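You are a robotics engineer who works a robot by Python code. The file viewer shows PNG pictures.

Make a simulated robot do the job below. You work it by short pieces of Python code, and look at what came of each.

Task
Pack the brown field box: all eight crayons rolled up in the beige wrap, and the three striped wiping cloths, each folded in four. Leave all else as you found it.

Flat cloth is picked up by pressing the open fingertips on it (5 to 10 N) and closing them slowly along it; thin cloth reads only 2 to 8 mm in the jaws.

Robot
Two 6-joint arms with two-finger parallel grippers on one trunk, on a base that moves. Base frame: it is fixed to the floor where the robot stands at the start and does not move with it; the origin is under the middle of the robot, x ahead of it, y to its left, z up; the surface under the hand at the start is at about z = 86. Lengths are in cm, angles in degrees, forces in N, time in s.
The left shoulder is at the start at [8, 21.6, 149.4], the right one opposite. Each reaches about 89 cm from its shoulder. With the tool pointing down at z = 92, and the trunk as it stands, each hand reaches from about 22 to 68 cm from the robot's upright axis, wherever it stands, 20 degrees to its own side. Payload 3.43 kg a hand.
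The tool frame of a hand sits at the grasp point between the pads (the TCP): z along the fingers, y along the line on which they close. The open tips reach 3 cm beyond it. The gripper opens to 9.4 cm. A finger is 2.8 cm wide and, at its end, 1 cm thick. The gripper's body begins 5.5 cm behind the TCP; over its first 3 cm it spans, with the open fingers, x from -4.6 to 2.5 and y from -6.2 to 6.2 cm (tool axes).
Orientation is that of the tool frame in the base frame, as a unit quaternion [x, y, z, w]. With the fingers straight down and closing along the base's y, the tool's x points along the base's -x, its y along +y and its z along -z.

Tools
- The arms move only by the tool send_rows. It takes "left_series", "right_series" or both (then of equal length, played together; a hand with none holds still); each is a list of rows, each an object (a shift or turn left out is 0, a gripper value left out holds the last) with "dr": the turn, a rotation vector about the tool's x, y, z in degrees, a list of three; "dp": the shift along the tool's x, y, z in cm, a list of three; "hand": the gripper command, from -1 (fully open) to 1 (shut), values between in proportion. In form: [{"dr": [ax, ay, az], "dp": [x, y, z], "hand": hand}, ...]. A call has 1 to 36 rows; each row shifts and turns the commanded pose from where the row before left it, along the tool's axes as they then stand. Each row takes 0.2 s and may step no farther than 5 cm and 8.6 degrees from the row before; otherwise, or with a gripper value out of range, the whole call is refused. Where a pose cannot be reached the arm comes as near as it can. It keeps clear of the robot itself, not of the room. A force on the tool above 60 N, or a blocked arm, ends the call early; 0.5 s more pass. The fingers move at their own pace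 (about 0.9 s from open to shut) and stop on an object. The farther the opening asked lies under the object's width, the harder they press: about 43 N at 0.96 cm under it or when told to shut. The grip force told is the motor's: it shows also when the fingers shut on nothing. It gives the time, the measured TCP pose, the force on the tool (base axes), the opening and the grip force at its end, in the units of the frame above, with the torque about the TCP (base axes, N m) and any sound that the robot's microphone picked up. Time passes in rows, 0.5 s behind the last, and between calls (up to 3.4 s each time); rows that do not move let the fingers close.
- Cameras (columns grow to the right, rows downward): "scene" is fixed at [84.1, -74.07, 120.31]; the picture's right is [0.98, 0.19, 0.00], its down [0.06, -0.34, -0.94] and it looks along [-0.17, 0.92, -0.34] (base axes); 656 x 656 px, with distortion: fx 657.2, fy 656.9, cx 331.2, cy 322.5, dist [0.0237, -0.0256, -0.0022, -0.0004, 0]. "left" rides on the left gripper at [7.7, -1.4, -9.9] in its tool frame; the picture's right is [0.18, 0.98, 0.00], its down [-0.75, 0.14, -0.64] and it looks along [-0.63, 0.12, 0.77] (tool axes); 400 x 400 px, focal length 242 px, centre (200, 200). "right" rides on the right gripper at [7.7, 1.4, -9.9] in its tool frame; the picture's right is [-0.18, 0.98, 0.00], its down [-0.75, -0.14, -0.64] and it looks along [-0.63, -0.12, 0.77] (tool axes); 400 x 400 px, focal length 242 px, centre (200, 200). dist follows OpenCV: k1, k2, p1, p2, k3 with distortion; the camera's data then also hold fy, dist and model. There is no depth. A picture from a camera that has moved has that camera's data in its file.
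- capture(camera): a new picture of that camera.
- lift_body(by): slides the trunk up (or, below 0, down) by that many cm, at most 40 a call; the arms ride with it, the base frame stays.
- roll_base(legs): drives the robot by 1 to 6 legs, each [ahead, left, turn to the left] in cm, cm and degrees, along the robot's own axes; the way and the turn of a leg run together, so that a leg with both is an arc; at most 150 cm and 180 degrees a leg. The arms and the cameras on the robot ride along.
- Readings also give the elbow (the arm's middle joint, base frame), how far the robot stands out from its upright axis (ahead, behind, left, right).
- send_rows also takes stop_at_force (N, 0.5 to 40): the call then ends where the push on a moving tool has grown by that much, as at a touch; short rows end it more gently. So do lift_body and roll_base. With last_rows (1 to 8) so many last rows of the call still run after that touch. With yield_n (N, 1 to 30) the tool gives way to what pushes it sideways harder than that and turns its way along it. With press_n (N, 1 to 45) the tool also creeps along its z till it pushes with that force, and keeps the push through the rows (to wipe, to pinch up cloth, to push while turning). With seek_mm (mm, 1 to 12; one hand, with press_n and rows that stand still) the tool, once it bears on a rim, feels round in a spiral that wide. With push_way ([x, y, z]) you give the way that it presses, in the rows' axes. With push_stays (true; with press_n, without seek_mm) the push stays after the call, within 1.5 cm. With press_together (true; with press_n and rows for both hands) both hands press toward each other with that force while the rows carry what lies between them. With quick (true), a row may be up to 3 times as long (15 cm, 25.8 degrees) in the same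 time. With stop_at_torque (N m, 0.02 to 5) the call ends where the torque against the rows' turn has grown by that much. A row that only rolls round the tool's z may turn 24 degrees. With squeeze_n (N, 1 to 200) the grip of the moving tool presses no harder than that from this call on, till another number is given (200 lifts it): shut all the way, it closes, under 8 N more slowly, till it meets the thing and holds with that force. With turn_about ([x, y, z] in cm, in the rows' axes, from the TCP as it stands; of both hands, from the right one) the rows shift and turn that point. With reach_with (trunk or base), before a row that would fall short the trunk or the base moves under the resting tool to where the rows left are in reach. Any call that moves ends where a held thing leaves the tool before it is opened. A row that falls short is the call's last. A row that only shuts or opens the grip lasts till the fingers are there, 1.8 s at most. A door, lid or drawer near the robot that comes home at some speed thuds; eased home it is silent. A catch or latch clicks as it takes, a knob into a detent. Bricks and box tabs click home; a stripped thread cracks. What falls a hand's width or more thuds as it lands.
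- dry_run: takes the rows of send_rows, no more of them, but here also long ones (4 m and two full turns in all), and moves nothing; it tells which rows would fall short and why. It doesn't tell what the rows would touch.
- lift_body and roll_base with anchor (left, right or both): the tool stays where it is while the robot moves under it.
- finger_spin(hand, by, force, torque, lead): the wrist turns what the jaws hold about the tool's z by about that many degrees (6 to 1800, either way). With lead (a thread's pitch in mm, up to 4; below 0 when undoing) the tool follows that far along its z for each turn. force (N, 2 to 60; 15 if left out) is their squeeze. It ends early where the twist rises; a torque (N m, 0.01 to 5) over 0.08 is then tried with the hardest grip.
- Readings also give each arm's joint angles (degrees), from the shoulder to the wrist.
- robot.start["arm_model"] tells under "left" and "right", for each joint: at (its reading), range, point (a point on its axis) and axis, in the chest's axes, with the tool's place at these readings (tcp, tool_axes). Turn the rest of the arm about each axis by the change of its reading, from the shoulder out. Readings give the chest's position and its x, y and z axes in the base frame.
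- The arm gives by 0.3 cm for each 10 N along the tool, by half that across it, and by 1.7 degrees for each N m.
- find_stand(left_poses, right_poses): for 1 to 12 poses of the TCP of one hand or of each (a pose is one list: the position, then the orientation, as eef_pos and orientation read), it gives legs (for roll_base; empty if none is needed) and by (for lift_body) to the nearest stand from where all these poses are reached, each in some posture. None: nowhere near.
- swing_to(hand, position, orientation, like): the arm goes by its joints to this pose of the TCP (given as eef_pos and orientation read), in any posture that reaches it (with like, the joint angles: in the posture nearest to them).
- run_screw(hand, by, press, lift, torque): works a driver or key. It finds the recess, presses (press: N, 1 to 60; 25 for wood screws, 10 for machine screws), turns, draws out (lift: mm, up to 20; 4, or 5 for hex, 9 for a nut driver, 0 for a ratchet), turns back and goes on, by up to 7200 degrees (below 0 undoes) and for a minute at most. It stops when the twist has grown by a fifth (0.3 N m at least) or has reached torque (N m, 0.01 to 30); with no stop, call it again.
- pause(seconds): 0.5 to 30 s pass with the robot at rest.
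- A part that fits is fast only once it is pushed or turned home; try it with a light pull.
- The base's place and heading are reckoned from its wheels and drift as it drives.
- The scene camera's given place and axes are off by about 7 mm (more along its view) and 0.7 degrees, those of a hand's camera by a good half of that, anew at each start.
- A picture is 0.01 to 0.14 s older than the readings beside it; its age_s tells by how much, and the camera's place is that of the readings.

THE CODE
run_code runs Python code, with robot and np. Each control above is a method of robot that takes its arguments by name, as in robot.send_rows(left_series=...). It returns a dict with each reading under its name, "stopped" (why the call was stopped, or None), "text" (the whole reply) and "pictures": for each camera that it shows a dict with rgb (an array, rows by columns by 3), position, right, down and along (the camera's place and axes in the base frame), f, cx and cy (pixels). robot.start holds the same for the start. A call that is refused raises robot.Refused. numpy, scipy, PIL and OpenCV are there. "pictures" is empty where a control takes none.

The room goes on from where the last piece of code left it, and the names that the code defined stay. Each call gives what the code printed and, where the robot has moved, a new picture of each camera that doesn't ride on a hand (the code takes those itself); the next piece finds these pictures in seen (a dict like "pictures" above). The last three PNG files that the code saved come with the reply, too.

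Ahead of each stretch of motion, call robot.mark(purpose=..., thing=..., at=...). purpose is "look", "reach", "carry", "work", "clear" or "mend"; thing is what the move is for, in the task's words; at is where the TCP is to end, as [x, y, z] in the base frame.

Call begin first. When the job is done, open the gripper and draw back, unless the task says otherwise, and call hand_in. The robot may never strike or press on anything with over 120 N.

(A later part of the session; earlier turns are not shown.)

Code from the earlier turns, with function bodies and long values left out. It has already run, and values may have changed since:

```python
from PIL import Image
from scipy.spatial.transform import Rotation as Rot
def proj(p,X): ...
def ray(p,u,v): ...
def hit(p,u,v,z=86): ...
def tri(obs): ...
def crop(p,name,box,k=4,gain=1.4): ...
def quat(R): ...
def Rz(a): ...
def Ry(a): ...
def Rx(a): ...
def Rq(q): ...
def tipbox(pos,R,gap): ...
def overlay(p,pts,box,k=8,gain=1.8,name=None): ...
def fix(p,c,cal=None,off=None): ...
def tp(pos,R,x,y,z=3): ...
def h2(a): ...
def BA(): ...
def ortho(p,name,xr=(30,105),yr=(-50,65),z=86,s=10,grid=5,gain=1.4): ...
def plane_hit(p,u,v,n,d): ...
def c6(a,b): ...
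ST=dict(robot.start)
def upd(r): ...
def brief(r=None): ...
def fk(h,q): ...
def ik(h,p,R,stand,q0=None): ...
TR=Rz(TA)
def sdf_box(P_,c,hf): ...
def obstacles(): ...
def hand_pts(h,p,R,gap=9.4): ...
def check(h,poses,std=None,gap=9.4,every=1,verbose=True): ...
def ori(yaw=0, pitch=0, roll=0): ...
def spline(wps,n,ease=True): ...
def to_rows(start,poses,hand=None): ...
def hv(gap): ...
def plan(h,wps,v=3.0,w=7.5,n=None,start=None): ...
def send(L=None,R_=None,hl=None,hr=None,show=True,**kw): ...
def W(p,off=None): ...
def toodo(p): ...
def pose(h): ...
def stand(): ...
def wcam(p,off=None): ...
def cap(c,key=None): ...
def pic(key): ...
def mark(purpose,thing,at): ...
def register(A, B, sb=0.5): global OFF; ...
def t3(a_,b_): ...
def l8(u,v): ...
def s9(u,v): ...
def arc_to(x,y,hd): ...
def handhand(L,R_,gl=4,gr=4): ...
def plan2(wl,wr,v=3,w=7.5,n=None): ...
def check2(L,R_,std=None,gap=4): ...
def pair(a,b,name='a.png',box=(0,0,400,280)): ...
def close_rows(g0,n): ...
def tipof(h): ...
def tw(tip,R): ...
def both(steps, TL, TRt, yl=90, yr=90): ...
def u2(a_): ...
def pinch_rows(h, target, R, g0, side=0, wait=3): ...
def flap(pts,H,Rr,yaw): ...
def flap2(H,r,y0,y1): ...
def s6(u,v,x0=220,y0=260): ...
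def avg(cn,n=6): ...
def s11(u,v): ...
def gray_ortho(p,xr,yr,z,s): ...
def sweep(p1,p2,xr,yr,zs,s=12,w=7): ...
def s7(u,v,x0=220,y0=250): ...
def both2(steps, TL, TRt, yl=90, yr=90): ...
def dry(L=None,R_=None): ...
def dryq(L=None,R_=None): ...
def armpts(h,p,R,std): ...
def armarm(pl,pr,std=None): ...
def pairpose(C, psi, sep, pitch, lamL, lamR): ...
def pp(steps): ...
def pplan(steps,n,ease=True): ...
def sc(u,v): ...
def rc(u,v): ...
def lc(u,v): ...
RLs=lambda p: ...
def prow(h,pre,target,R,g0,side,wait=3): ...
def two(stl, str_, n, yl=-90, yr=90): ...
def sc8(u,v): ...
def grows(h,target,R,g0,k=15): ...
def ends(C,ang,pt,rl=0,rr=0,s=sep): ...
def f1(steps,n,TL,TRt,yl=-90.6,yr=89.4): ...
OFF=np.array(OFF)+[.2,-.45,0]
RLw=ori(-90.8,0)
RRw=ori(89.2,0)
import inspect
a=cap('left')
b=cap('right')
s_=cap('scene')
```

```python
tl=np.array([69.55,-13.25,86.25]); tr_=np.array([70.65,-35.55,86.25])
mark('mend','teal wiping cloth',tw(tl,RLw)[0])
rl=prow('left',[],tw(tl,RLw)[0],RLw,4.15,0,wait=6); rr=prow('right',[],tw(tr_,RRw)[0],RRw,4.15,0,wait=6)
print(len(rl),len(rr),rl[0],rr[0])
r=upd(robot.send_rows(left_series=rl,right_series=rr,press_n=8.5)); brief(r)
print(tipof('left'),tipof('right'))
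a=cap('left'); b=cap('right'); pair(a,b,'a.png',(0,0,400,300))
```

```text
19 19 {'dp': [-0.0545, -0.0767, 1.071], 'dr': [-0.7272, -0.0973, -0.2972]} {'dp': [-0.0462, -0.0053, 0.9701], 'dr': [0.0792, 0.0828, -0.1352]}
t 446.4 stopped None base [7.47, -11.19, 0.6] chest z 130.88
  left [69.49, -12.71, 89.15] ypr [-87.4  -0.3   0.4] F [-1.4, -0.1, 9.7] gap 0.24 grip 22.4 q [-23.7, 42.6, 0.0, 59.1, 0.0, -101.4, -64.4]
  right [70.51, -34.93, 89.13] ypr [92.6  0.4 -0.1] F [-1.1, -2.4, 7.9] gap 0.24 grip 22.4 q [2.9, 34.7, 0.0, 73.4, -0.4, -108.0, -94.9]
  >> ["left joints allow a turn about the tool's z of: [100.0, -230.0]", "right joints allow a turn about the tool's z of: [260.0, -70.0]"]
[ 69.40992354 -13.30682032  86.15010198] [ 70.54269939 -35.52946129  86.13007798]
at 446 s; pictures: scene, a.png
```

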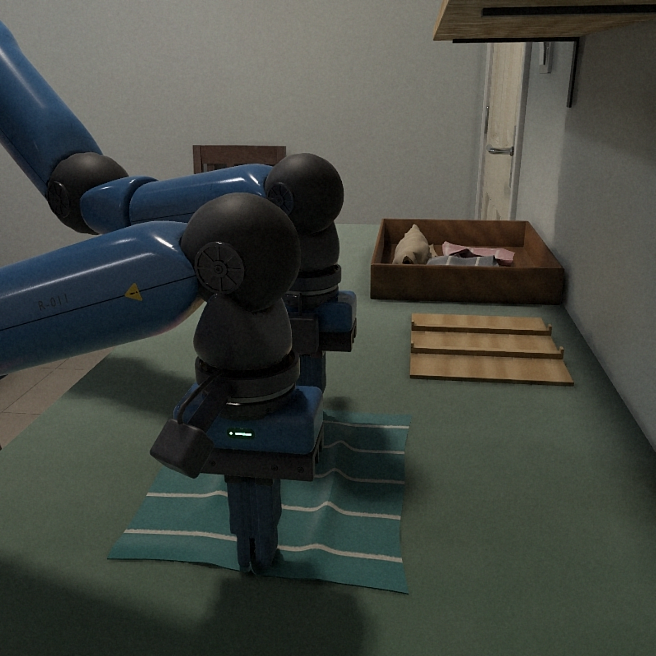

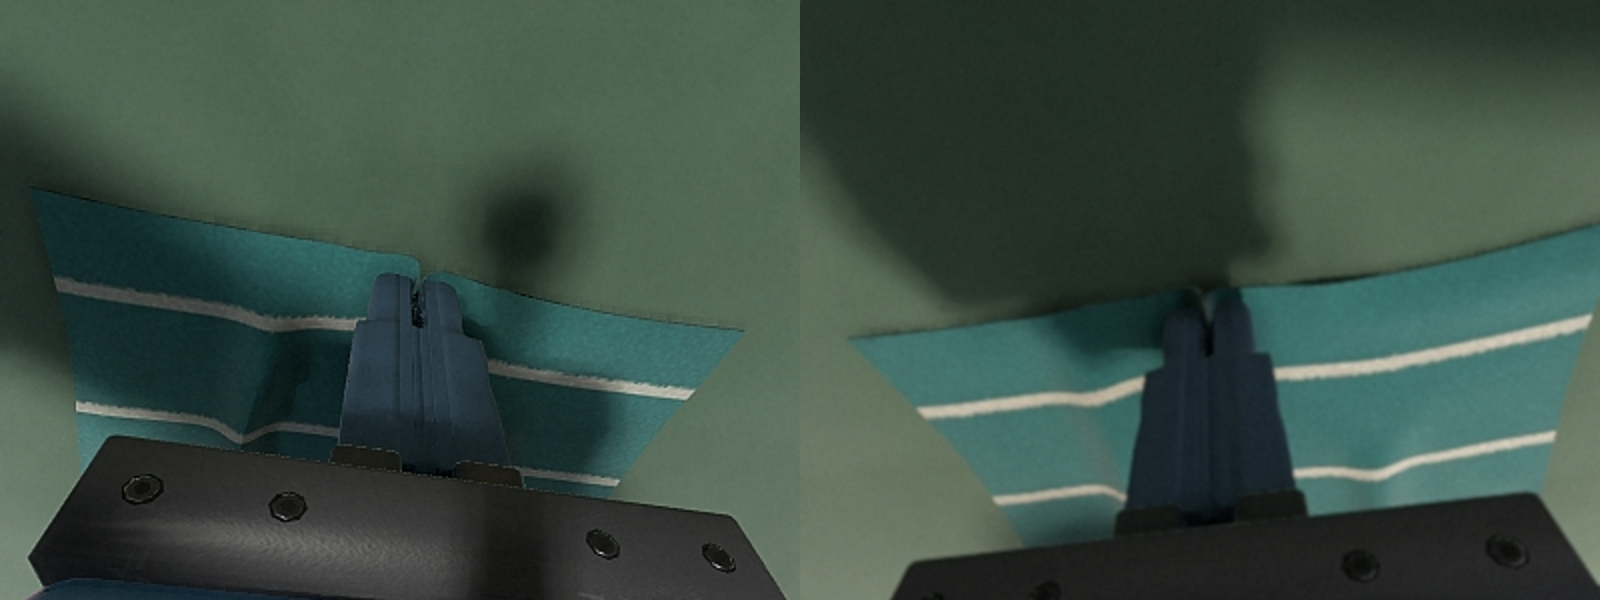

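```python
TL=tipof('left'); TRt=tipof('right')
L,R_=f1([(0,0,0,86.15,0),(-.2,0,-.12,90,10),(-.8,0,-.2,95,24),(-1.5,0,-.2,99.4,38)],13,TL,TRt,-90.8,89.2)
print(dry(L,R_))
print(check2(L,R_))
```

```text
True
left ik err 0.0 {'table': np.float64(2.2)} qmin [ -33.   26.   61.  -21. -104.  -64.] qmax [-24.  42. 105.  -1. -98. -64.]
right ik err 0.0 {'table': np.float64(2.2)} qmin [   3.   18.   76.    0. -109.  -95.] qmax [  5.  34. 118.   5. -98. -95.]
rows 13 hand-hand 11.4
(np.float64(9.001258281251411e-14), np.float64(11.4))
at 446 s; pictures: scene
```

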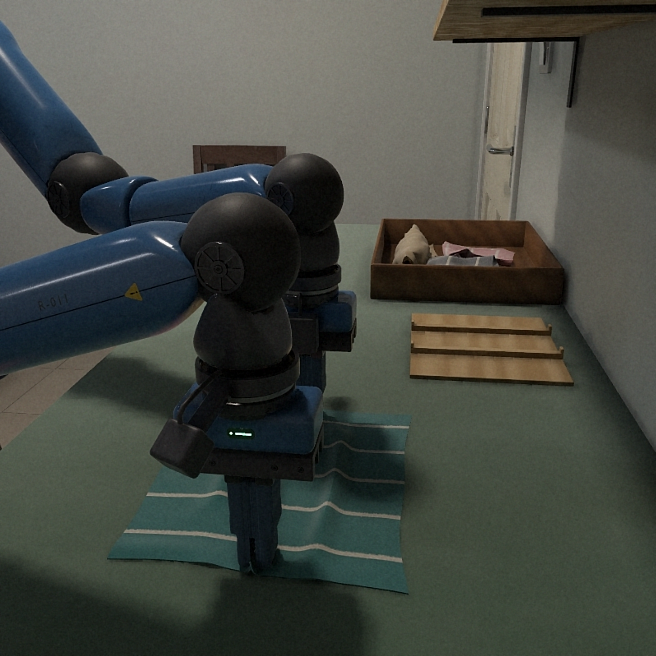

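```python
mark('work','teal wiping cloth',L[-1][0])
r=send(L,R_)
print(tipof('left'),tipof('right'))
a=cap('left'); b=cap('right'); pair(a,b,'a.png',(0,0,400,400))
s_=cap('scene'); crop(s_,'b.png',(0,250,656,656),2,1.3)
```

```text
t 449.6 stopped None base [7.47, -11.19, 0.6] chest z 130.87
  left [66.37, -13.12, 101.27] ypr [-87.2   0.7  37.7] F [-1.0, -0.8, -1.0] gap 0.24 grip 22.5 q [-32.9, 25.7, 0.0, 104.5, -21.2, -97.6, -64.3]
  right [67.39, -35.07, 101.32] ypr [ 92.9  -0.8 -37.6] F [1.8, -0.3, -0.3] gap 0.24 grip 22.1 q [5.5, 17.6, 0.0, 118.1, 5.4, -98.3, -94.8]
  >> ["left joints allow a turn about the tool's z of: [100.0, -230.0]", "right joints allow a turn about the tool's z of: [260.0, -70.0]"]
[ 68.10245058 -13.59482762  98.89751893] [ 69.24250793 -35.52934372  98.94197879]
at 450 s; pictures: scene, a.png, b.png
```

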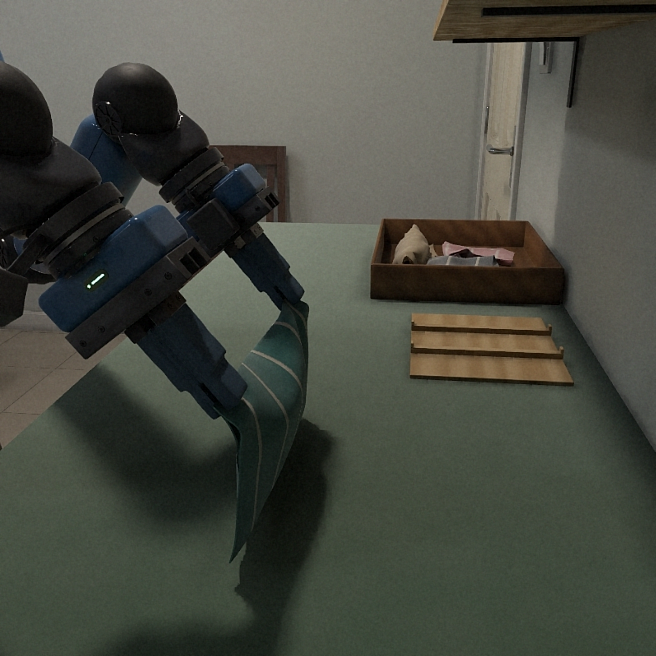

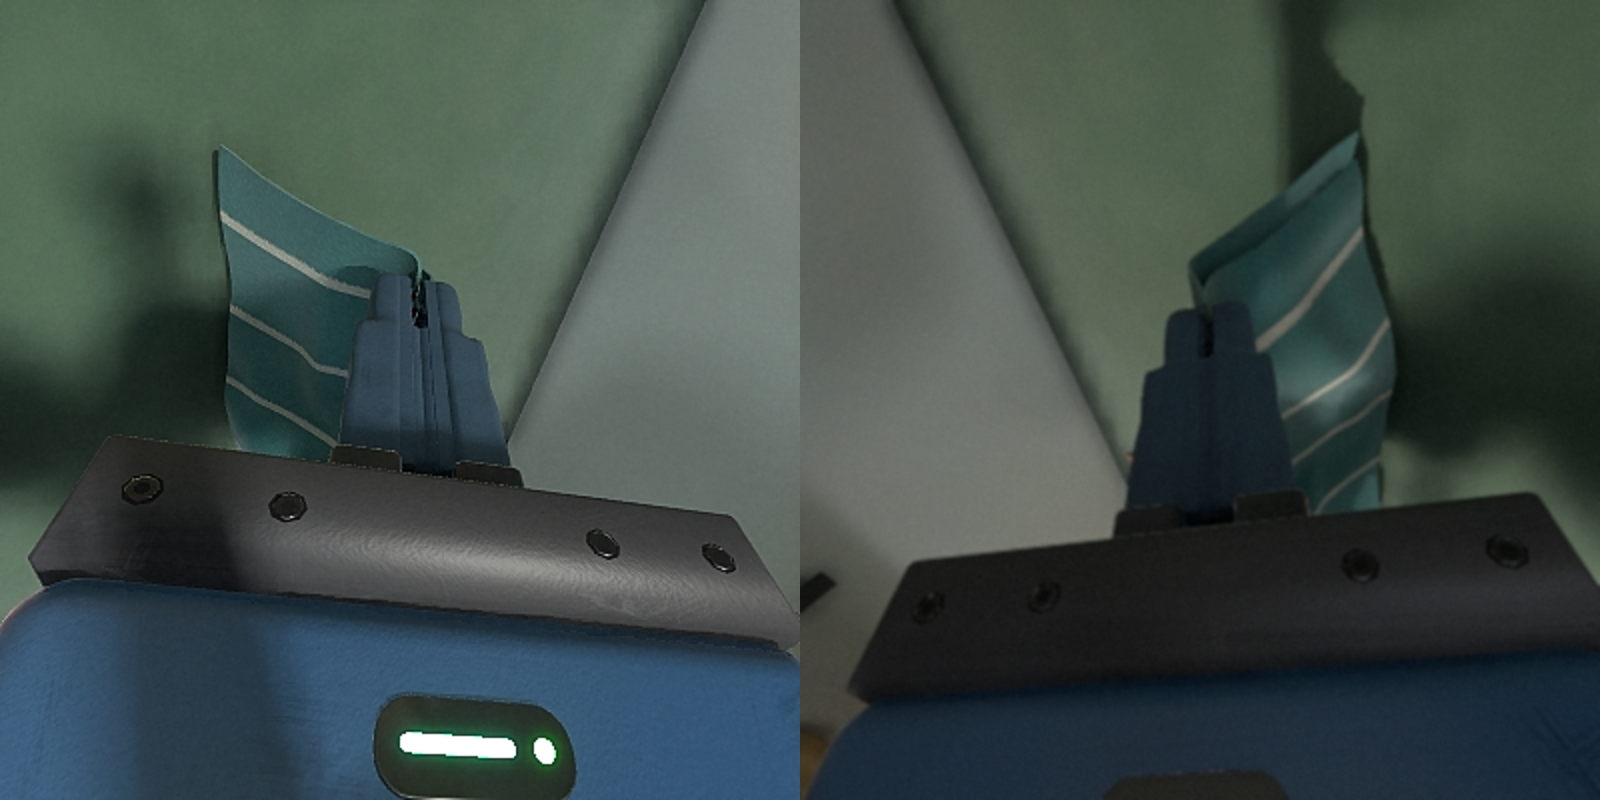

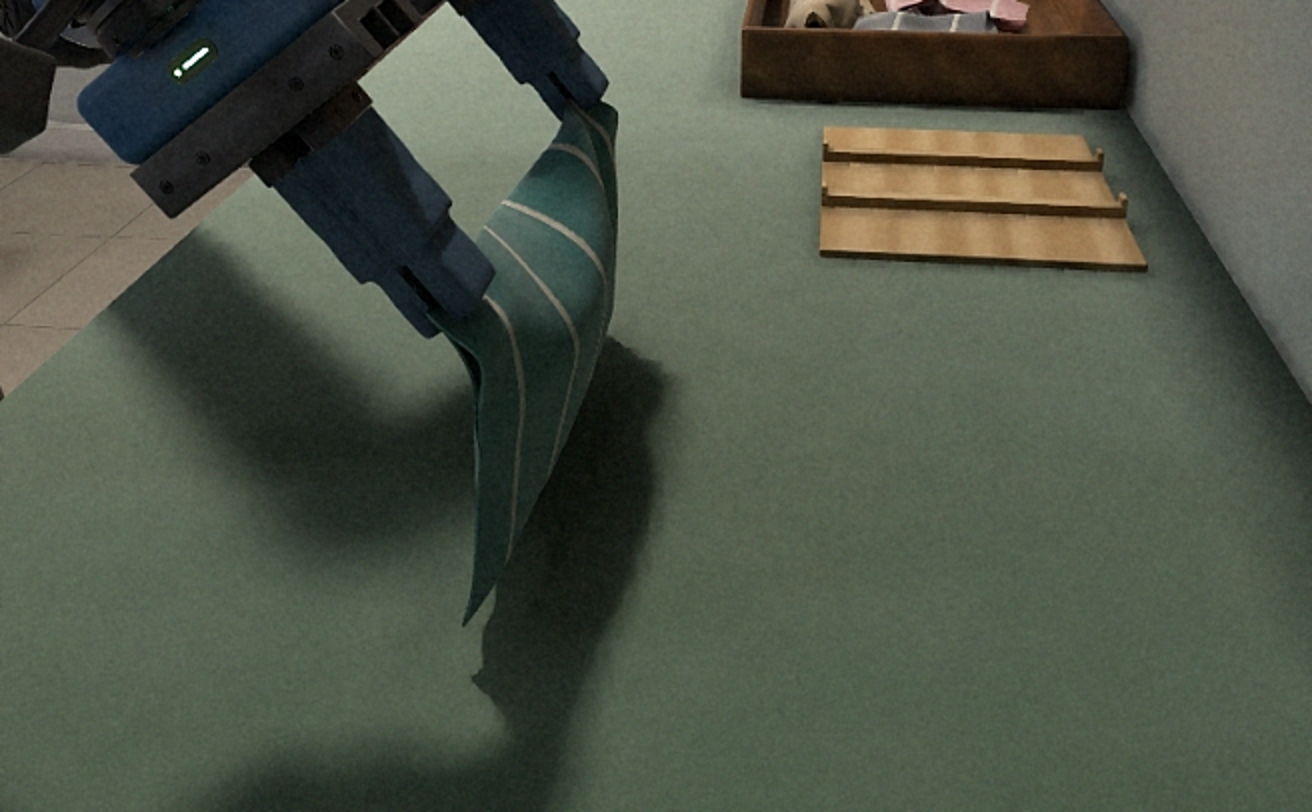

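```python
print(ST['t'],tipof('left'),tipof('right'),ST['left_finger_gap'],ST['right_finger_gap'])
a=cap('left'); b=cap('right'); s_=cap('scene')
# lower corners of the hanging cloth
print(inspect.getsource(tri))
print('right lower corner', tri([b,s_],[(1358/2-400,132/2),(466/2,250+624/2)]) if True else '')
```

```text
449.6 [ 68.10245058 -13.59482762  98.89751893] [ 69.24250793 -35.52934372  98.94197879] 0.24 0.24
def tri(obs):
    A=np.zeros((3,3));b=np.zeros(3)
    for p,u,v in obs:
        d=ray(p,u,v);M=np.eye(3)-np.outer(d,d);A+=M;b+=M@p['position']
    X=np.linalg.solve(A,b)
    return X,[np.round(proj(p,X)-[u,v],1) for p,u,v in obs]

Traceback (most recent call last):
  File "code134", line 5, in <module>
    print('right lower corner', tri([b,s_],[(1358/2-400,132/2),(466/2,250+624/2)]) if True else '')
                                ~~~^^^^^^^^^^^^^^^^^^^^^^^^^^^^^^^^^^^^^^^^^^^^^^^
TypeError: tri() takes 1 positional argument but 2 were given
at 451 s; pictures: none, as the robot has not moved
```

```python
print('right lower corner', tri([(b,1358/2-400,132/2),(s_,466/2,250+624/2)]))
print('left lower corner hit', [hit(a,220/2,146/2,z) for z in (86.2,87,88)])
TL=tipof('left'); TRt=tipof('right')
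steps=[(0,0,0,98.92,38),(-1.6,0,0.05,96.6,39),(-5,0,0.1,93,38),(-9.5,0,0.15,89.6,33),(-13.5,0,0.15,87.3,28)]
L,R_=f1(steps,14,TL,TRt,-90.8,89.2)
print(dry(L,R_)); print(check2(L,R_))
print([np.round(p+3*R[:,2],1) for p,R in L]); print([np.round(p+3*R[:,2],1) for p,R in R_])
```

```text
right lower corner (array([ 69.73542153, -38.4064697 ,  87.80710684]), [array([ 1.4, -1.4]), array([ 1.4, -1.4])])
left lower corner hit [array([ 67.34626421, -12.36763123,  86.2       ]), array([ 67.02414959, -12.16490135,  87.        ]), array([ 66.62150632, -11.911489  ,  88.        ])]
True
left ik err 0.0 {'table': np.float64(1.3)} qmin [-42.   7. 105. -23. -99. -64.] qmax [-33.  24. 112. -19. -92. -53.]
right ik err 0.0 {'table': np.float64(1.3)} qmin [  5.  -5. 119.   5. -96. -98.] qmax [  8.  16. 127.   6. -90. -95.]
rows 14 hand-hand 11.6
(np.float64(5.0939845211850166e-14), np.float64(11.6))
[array([ 67.7, -13.6,  98.3]), array([ 67.1, -13.6,  97.4]), array([ 66.3, -13.7,  96.4]), array([ 65.3, -13.7,  95.2]), array([ 64.1, -13.8,  94. ]), array([ 62.9, -13.8,  92.8]), array([ 61.7, -13.9,  91.8]), array([ 60.4, -14. ,  90.8]), array([ 59.2, -14. ,  90. ]), array([ 58. , -14.1,  89.2]), array([ 57. , -14.2,  88.6]), array([ 56. , -14.2,  88. ]), array([ 55.2, -14.3,  87.6]), array([ 54.6, -14.3,  87.3])]
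[array([ 68.8, -35.6,  98.3]), array([ 68.2, -35.6,  97.4]), array([ 67.5, -35.7,  96.4]), array([ 66.5, -35.8,  95.2]), array([ 65.3, -35.9,  94. ]), array([ 64. , -36. ,  92.8]), array([ 62.8, -36.1,  91.8]), array([ 61.6, -36.2,  90.8]), array([ 60.4, -36.3,  90. ]), array([ 59.2, -36.3,  89.2]), array([ 58.1, -36.4,  88.6]), array([ 57.2, -36.5,  88. ]), array([ 56.4, -36.5,  87.6]), array([ 55.8, -36.6,  87.3])]
at 451 s; pictures: scene
```

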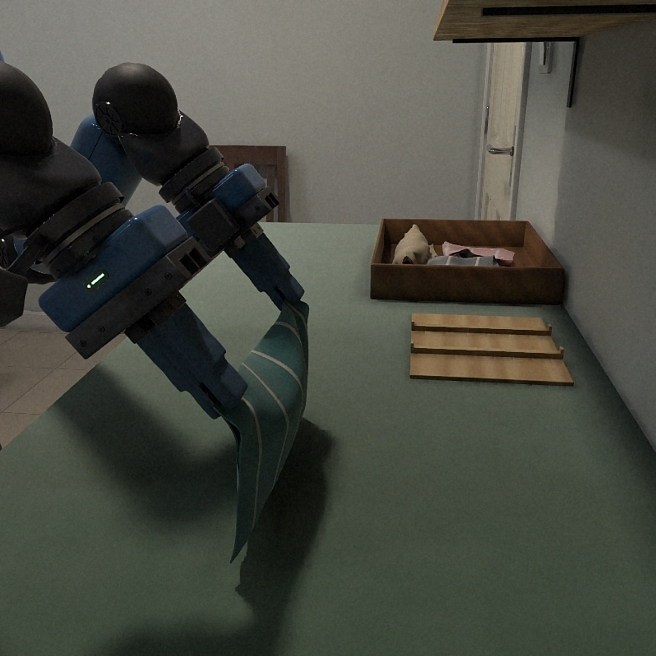

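```python
mark('work','teal wiping cloth',L[-1][0])
r=send(L,R_)
print(tipof('left'),tipof('right'))
a=cap('left'); b=cap('right'); pair(a,b,'a.png',(0,0,400,400))
s_=cap('scene'); crop(s_,'b.png',(0,300,500,656),2.5,1.3)
ortho(s_,'c.png',(45,85),(-45,-5),86.2,20,5,1.4)
```

```text
t 454.2 stopped None base [7.47, -11.19, 0.6] chest z 130.87
  left [53.34, -13.71, 89.93] ypr [-87.3   0.6  27.9] F [-1.2, -2.5, -0.3] gap 0.24 grip 22.4 q [-41.6, 7.6, 0.0, 112.2, -19.5, -98.8, -53.1]
  right [54.38, -35.9, 89.85] ypr [ 92.6  -0.5 -28.3] F [1.6, 0.1, 1.3] gap 0.24 grip 22.4 q [8.2, -5.5, 0.0, 127.1, 5.1, -93.7, -98.2]
  >> ["left joints allow a turn about the tool's z of: [110.0, -220.0]", "right joints allow a turn about the tool's z of: [270.0, -70.0]"]
[ 54.64625307 -14.28820686  87.2795547 ] [ 55.83484813 -36.4764288   87.20966515]
Traceback (most recent call last):
  File "code136", line 5, in <module>
    s_=cap('scene'); crop(s_,'b.png',(0,300,500,656),2.5,1.3)
                     ~~~~^^^^^^^^^^^^^^^^^^^^^^^^^^^^^^^^^^^^
  File "code2", line 45, in crop
    I=Image.fromarray(im).crop(box); I=I.resize((I.width*k,I.height*k),Image.BICUBIC)
                                       ~~~~~~~~^^^^^^^^^^^^^^^^^^^^^^^^^^^^^^^^^^^^^^
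TypeError: 'float' object cannot be interpreted as an integer
at 454 s; pictures: scene, a.png
```

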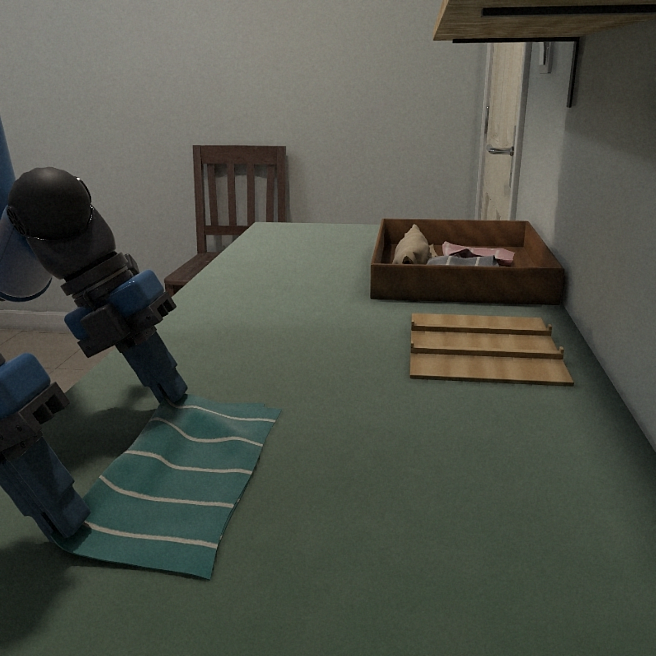

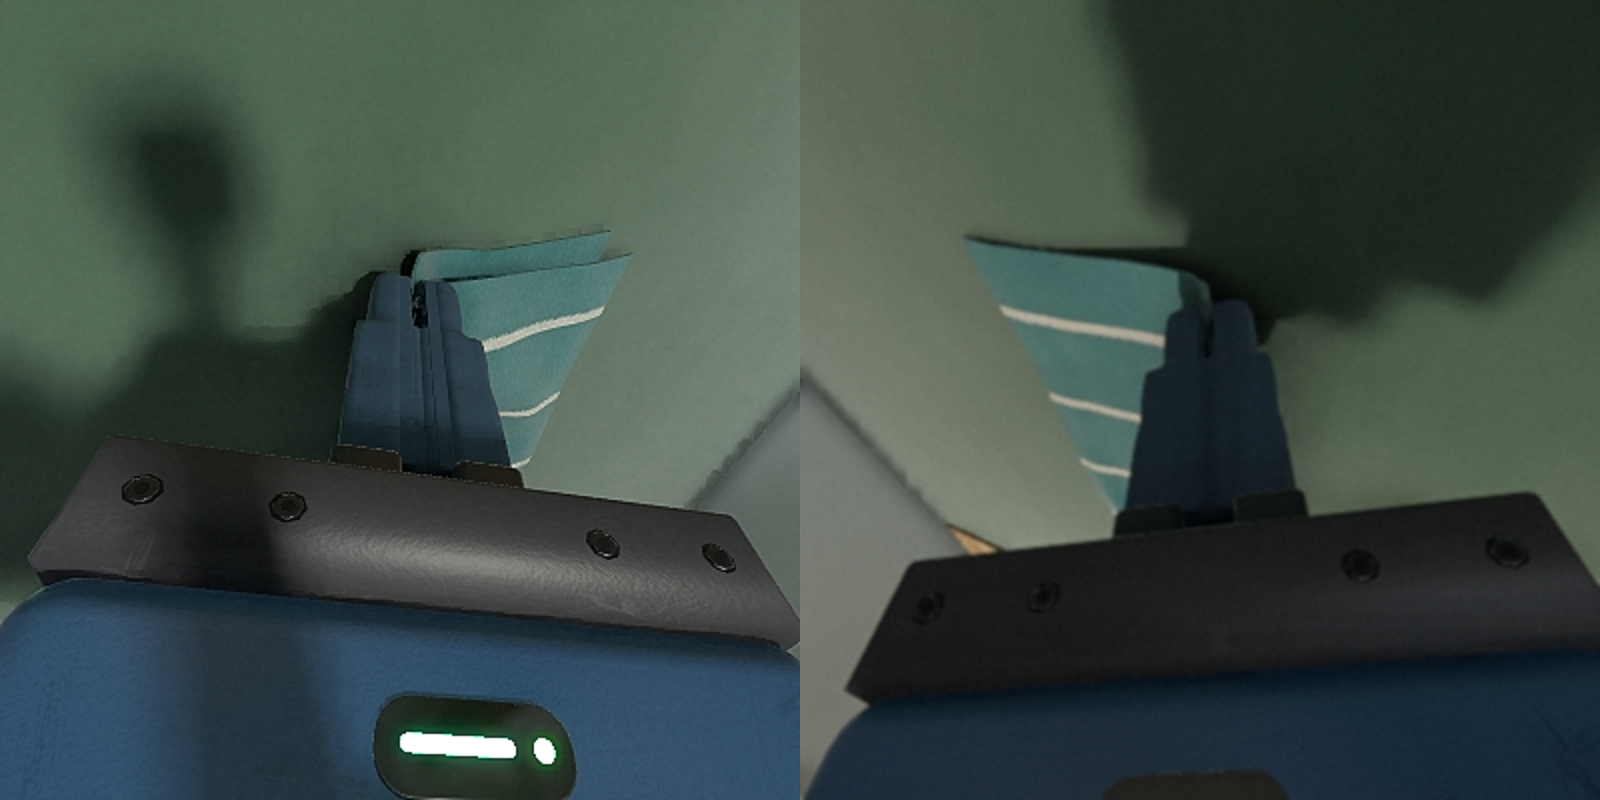

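```python
s_=avg('scene',4); crop(s_,'b.png',(0,360,330,620),4,1.3)
ortho(s_,'c.png',(48,78),(-43,-7),86.2,26,5,1.4)
I1=ortho(a,None,(48,78),(-30,-7),86.2,26,5,1.3); I2=ortho(b,None,(48,78),(-43,-20),86.2,26,5,1.5)
I=Image.new('RGB',(I1.width*2,I1.height)); I.paste(I1,(0,0)); I.paste(I2,(I1.width,0)); I.save('a.png')
```

```text
at 454 s; pictures: b.png, c.png, a.png
```

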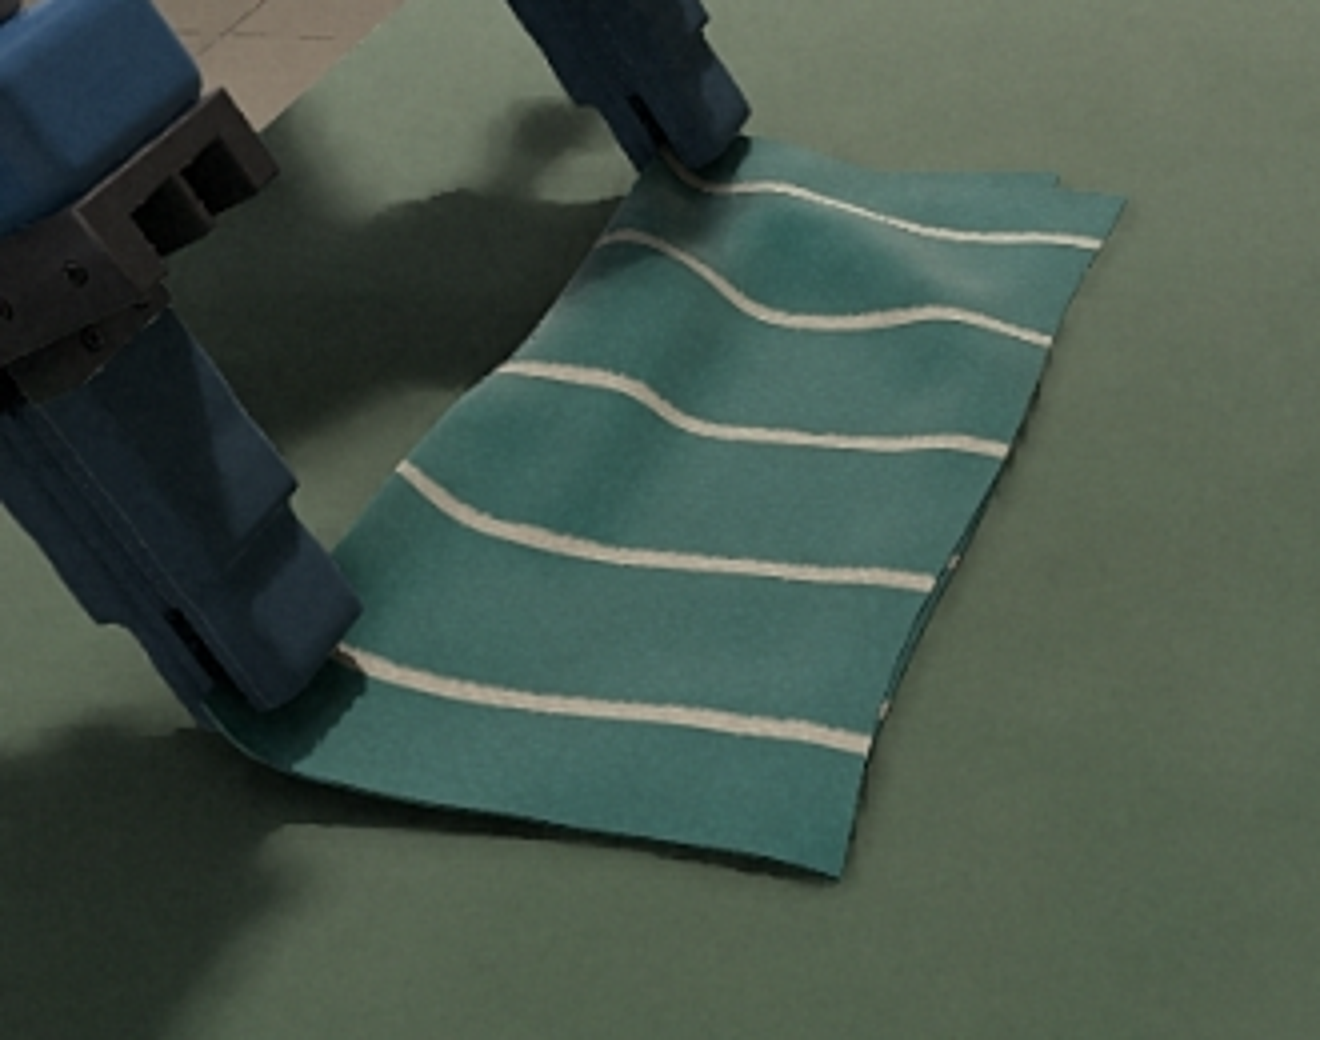

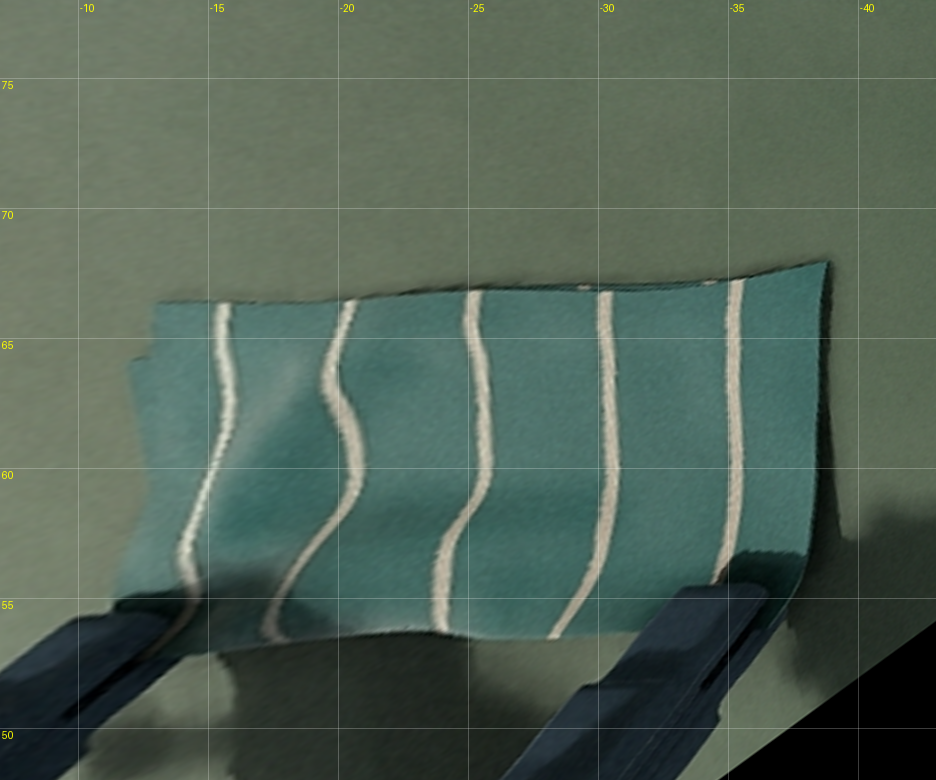

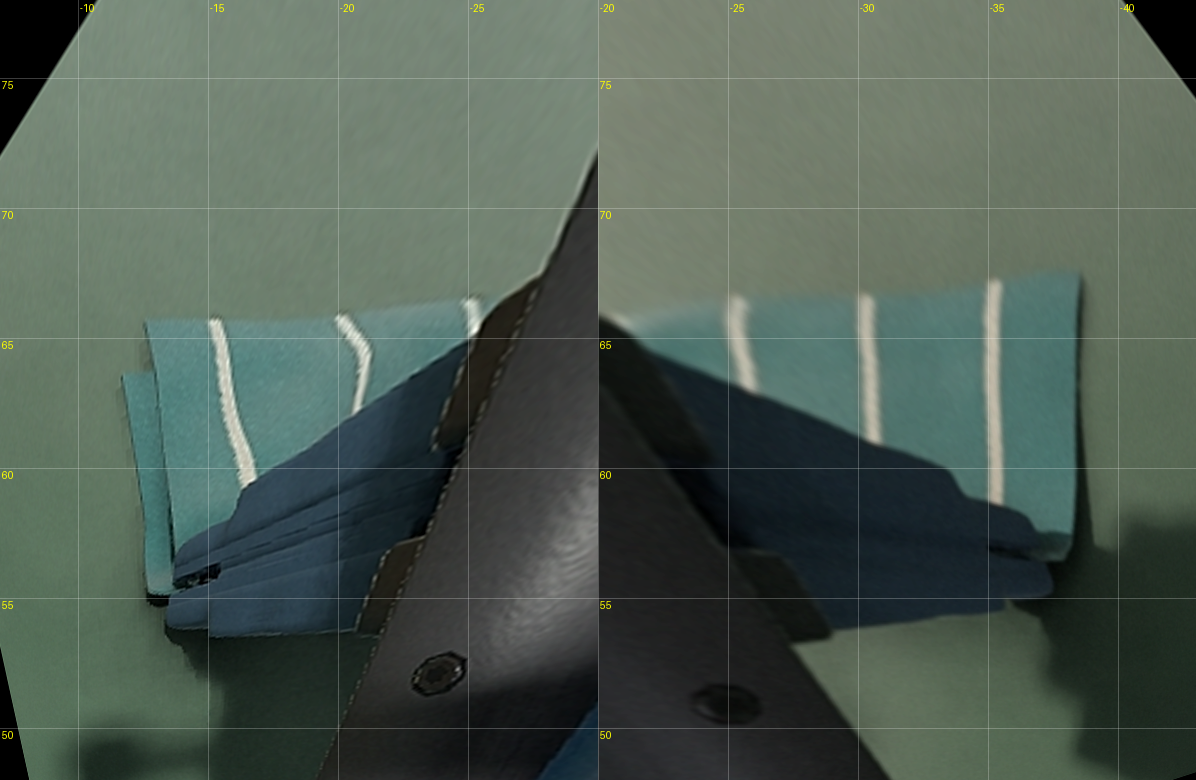

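```python
TL=tipof('left'); TRt=tipof('right')
def off(T,dx,dy,z): 
    p=T+TR@[dx,dy,0]; return (p[0],p[1],z)
stl=[(*TL,28,-90.8),(*off(TL,-1.5,0,87.3),28,-90.8),(*off(TL,-3,0,87.7),28,-90.8),(*off(TL,-3.0,-.3,90),28,-97),(*off(TL,-.5,-1.5,92),24,-115)]
str_=[(*TRt,28,89.2),(*off(TRt,-1.5,0,87.25),28,89.2),(*off(TRt,-3,0,87.65),28,89.2),(*off(TRt,-3.2,0,90),28,83),(*off(TRt,-2.5,.5,92),26,65)]
L,R_=two(stl,str_,11)
L=[pose('left')]*3+L; R_=[pose('right')]*3+R_
print(dry(L,R_),check2(L,R_,gap=2.6),armarm(L[-1],R_[-1]))
print(max(np.linalg.norm(r['dr']) for r in to_rows(pose('left'),L)))
```

```text
left ik err 0.0 {'table': np.float64(1.6)} qmin [ -45.    5.  112.  -21. -110.  -79.] qmax [-42.  14. 119. -18. -99. -51.]
right ik err 0.0 {'table': np.float64(1.5)} qmin [   8.  -10.  127.    5. -107.  -99.] qmax [  9.  -3. 136.   6. -94. -73.]
rows 14 hand-hand 9.7
True (np.float64(7.791516905720062e-10), np.float64(9.7)) 9.7
3.64152116154774
at 454 s; pictures: scene
```

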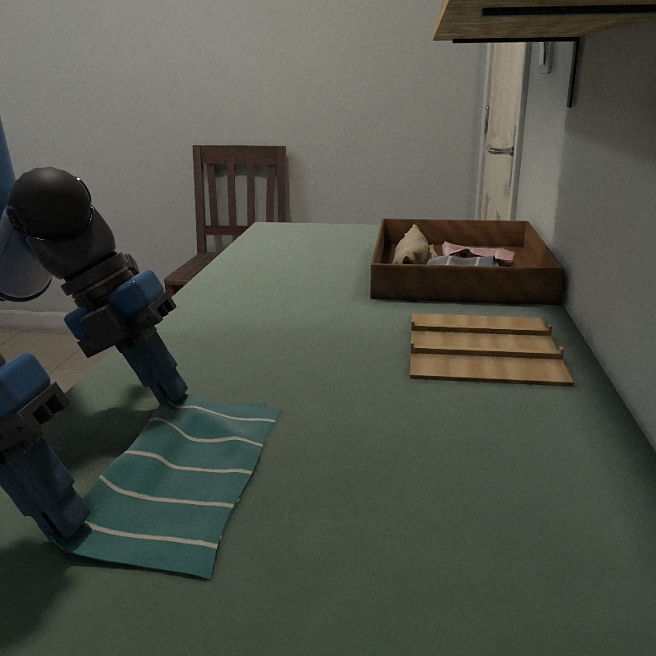

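```python
mark('clear','teal wiping cloth',L[-1][0])
hh=[hv(2.6)]*9+[hv(3.0),hv(3.4)]+[hv(3.8)]*3
r=send(L,R_,hh,hh)
print(tipof('left'),tipof('right'))
a=cap('left'); b=cap('right'); pair(a,b,'a.png',(0,0,400,400))
s_=avg('scene',4); crop(s_,'b.png',(0,360,330,620),4,1.3)
ortho(s_,'c.png',(48,78),(-43,-7),86.2,26,5,1.4)
```

```text
t 458.0 stopped None base [7.47, -11.19, 0.6] chest z 130.87
  left [53.1, -15.15, 94.72] ypr [-109.5    9.9   22.5] F [-1.8, -2.0, 0.6] gap 3.74 grip 0.1 q [-42.1, 13.7, 0.0, 114.8, -17.8, -109.5, -78.8]
  right [51.92, -35.58, 94.74] ypr [ 70.6 -10.6 -24. ] F [0.3, -1.9, 1.4] gap 3.82 grip 0.1 q [7.8, -3.5, 0.0, 135.9, 4.6, -106.6, -73.1]
  >> ["left joints allow a turn about the tool's z of: [90.0, -250.0]", "right joints allow a turn about the tool's z of: [240.0, -100.0]"]
[ 54.25267465 -15.75895999  91.98910545] [ 53.26917128 -36.19141653  92.04569434]
at 458 s; pictures: scene, a.png, b.png, c.png
```

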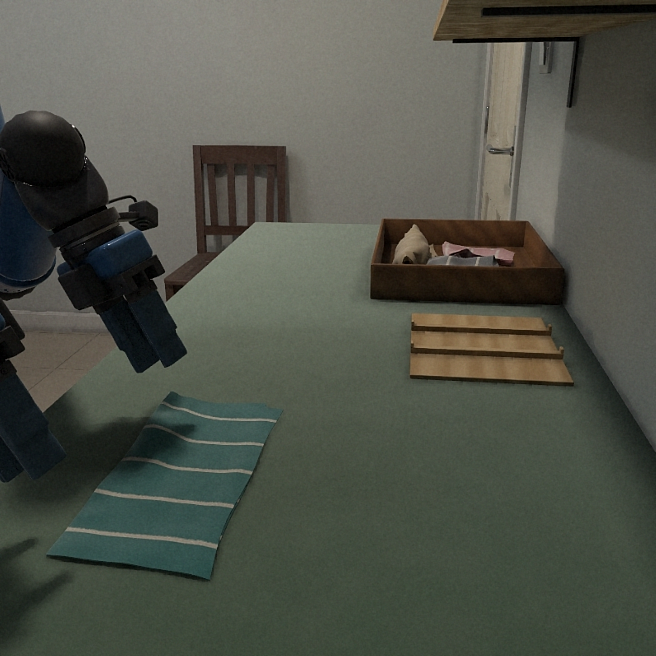

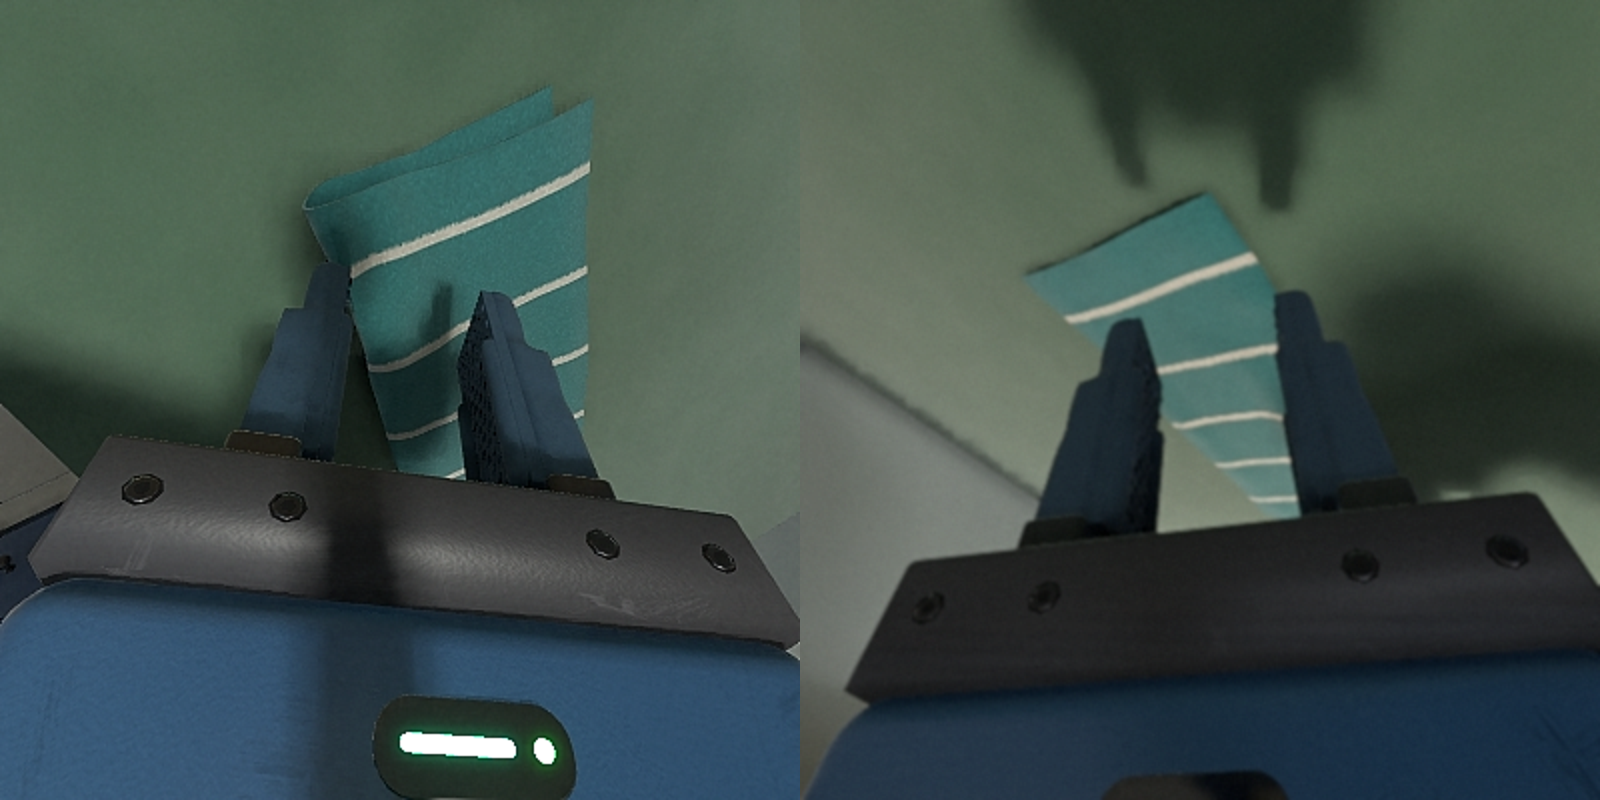

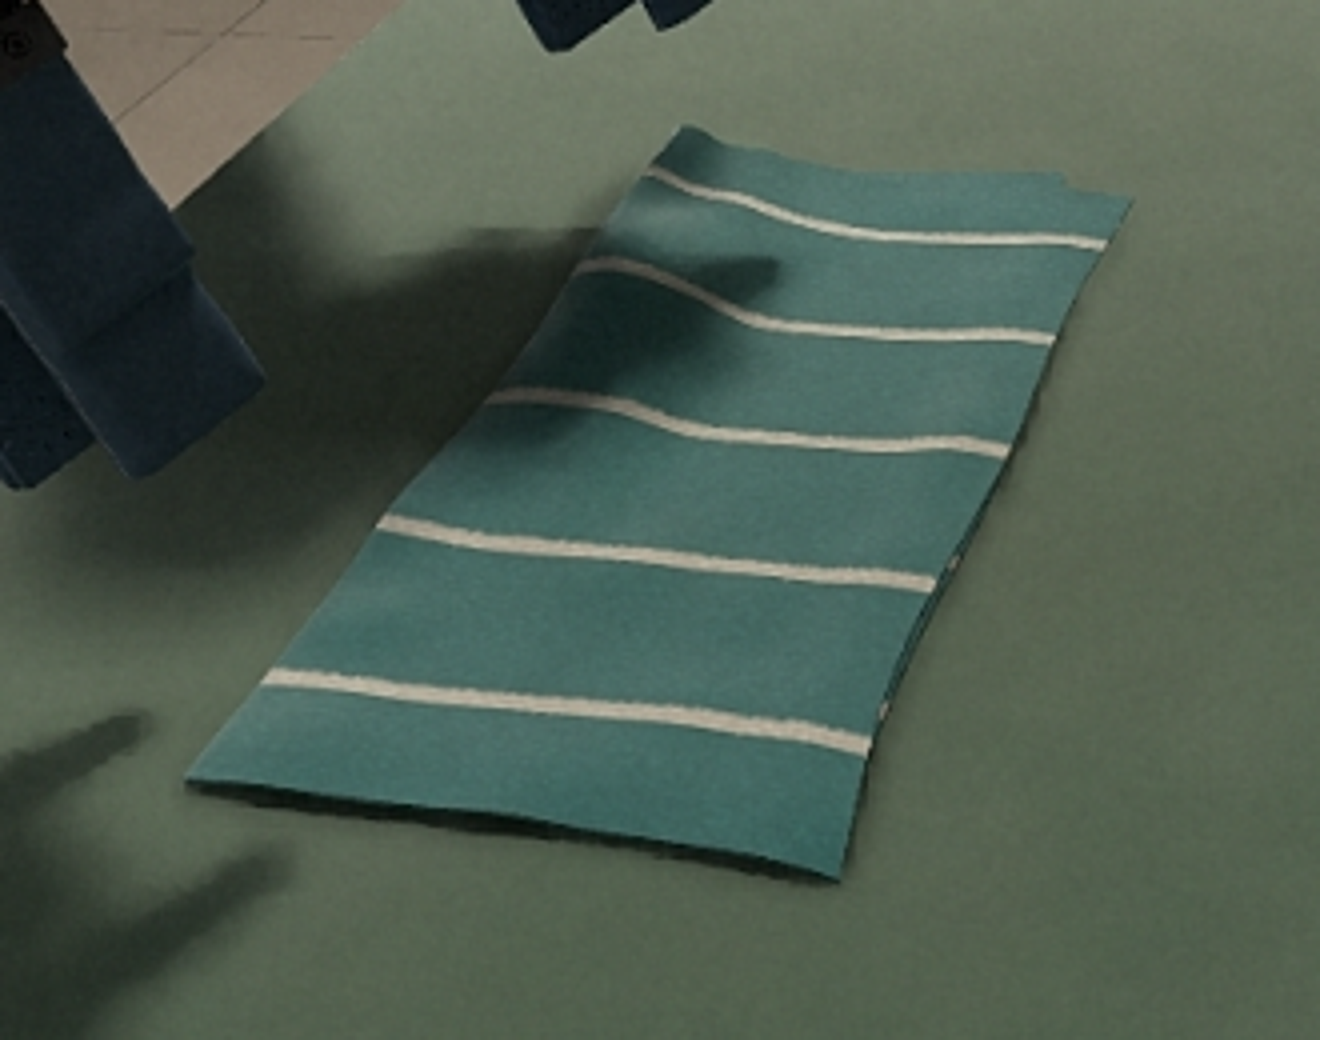

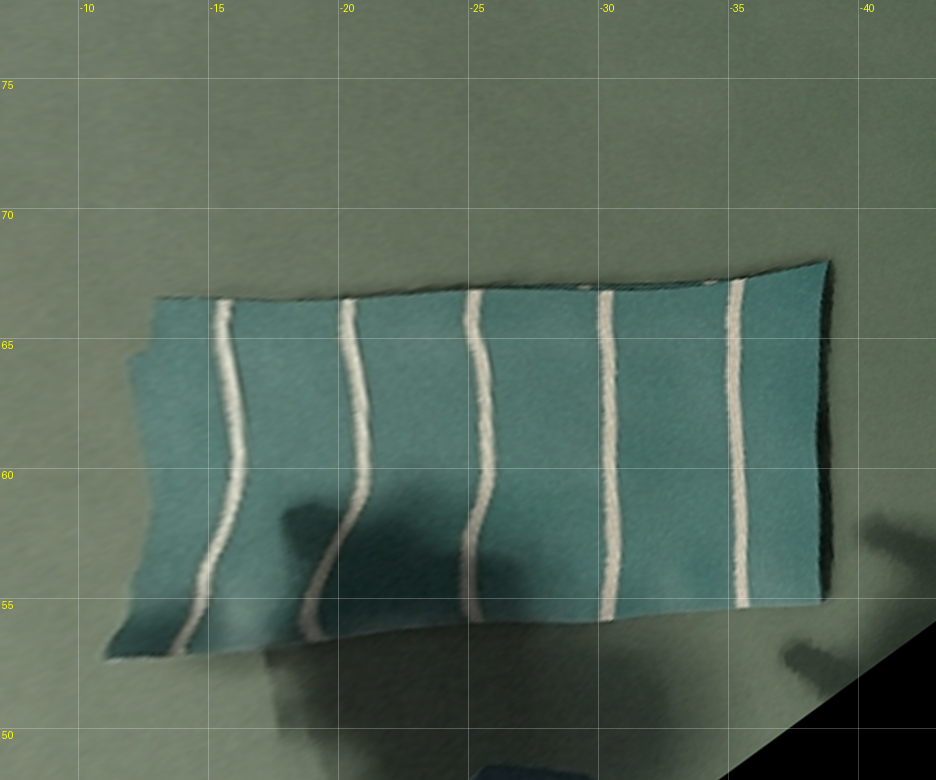

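```python
Rs=ori(-184,0)
L=plan('left',[tw((60.5,-19.5,90.5),ori(-160,10)),tw((64.0,-21.6,87.9),ori(-182,1)),tw((64.2,-21.7,86.85),Rs)],v=2.5,w=7.5)
print(len(L),dry(L),check('left',L,None,3.8),handhand(L,[pose('right')]*len(L),3.8,3.8),armarm(L[-1],pose('right')))
Pend=tw((61.6,-21.5,86.4),ori(-179,0)); print(armarm(Pend,pose('right')),handhand([Pend],[pose('right')],3.8,3.8))
```

```text
left ik err 0.0 {'table': np.float64(2.4)} qmin [ -42.   15.   63.  -17. -111. -148.] qmax [ -33.   41.  114.    0. -104.  -82.]
14 True (np.float64(2.1446411881114163e-09), {'shelf': np.float64(17.790050043300056), 'wall': np.float64(29.260502123042084), 'boxF': np.float64(39.619221283467624), 'boxB': np.float64(54.774146554062405), 'boxR': np.float64(39.57373931098992), 'boxL': np.float64(68.84099342572053), 'table': np.float64(2.3999999999999915)}, array([[ -41.55682094,   14.61452463,    0.        ,  113.62257598,  -16.79328964, -109.72833475,  -81.98520118],
       [ -40.80690783,   15.93138376,    0.        ,  111.97103347,  -15.38961718, -110.04010266,  -86.0933452 ],
       [ -39.96114645,   17.57433805,    0.        ,  109.76770063,  -13.78546368, -110.39941946,  -91.05269859],
       [ -39.08917198,   19.50395715,    0.        ,  106.99472085,  -12.11054784, -110.76703877,  -96.66848311],
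       [ -38.25308234,   21.67946243,    0.        ,  103.65326852,  -10.49018942, -111.09585512, -102.75945743],
       [ -37.50198712,   24.05831086,    0.        ,   99.77044283,   -9.03380854, -111.33526158, -109.15595733],
       [ -36.86860133,   26.59563952,    0.        ,   95.40258342,   -7.82425831, -111.43673068, -115.69467377],
       [ -36.36845237,   29.24302511,    0.        ,   90.63621689,   -6.9102565 , -111.35977414, -122.21252986],
       [ -35.64219885,   31.84297638,    0.        ,   85.73654261,   -5.27031317, -110.78965642, -128.0417949 ],
       [ -34.92851778,   34.53916972,    0.        ,   80.28433078,   -3.57029678, -109.69874773, -133.38832602],
       [ -34.36705033,   37.06973245,    0.        ,   74.76943405,   -2.2286472 , -108.36313243, -138.32417871],
       [ -33.94255128,   39.16586186,    0.        ,   69.8035372 ,   -1.22842542, -107.02146817, -142.69271177],
       [ -33.6326508 ,   40.64106679,    0.        ,   65.8890189 ,   -0.51829595, -105.83927724, -146.16592418],
       [ -33.41025913,   41.27499975,    0.        ,   63.00673207,    0.00712949, -104.28427716, -147.95717911],
       [ -33.41025913,   41.27499975,    0.        ,   63.00673207,    0.00712949, -104.28427716, -147.95717911]])) 7.3 8.7
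8.2 8.2
at 458 s; pictures: scene
```

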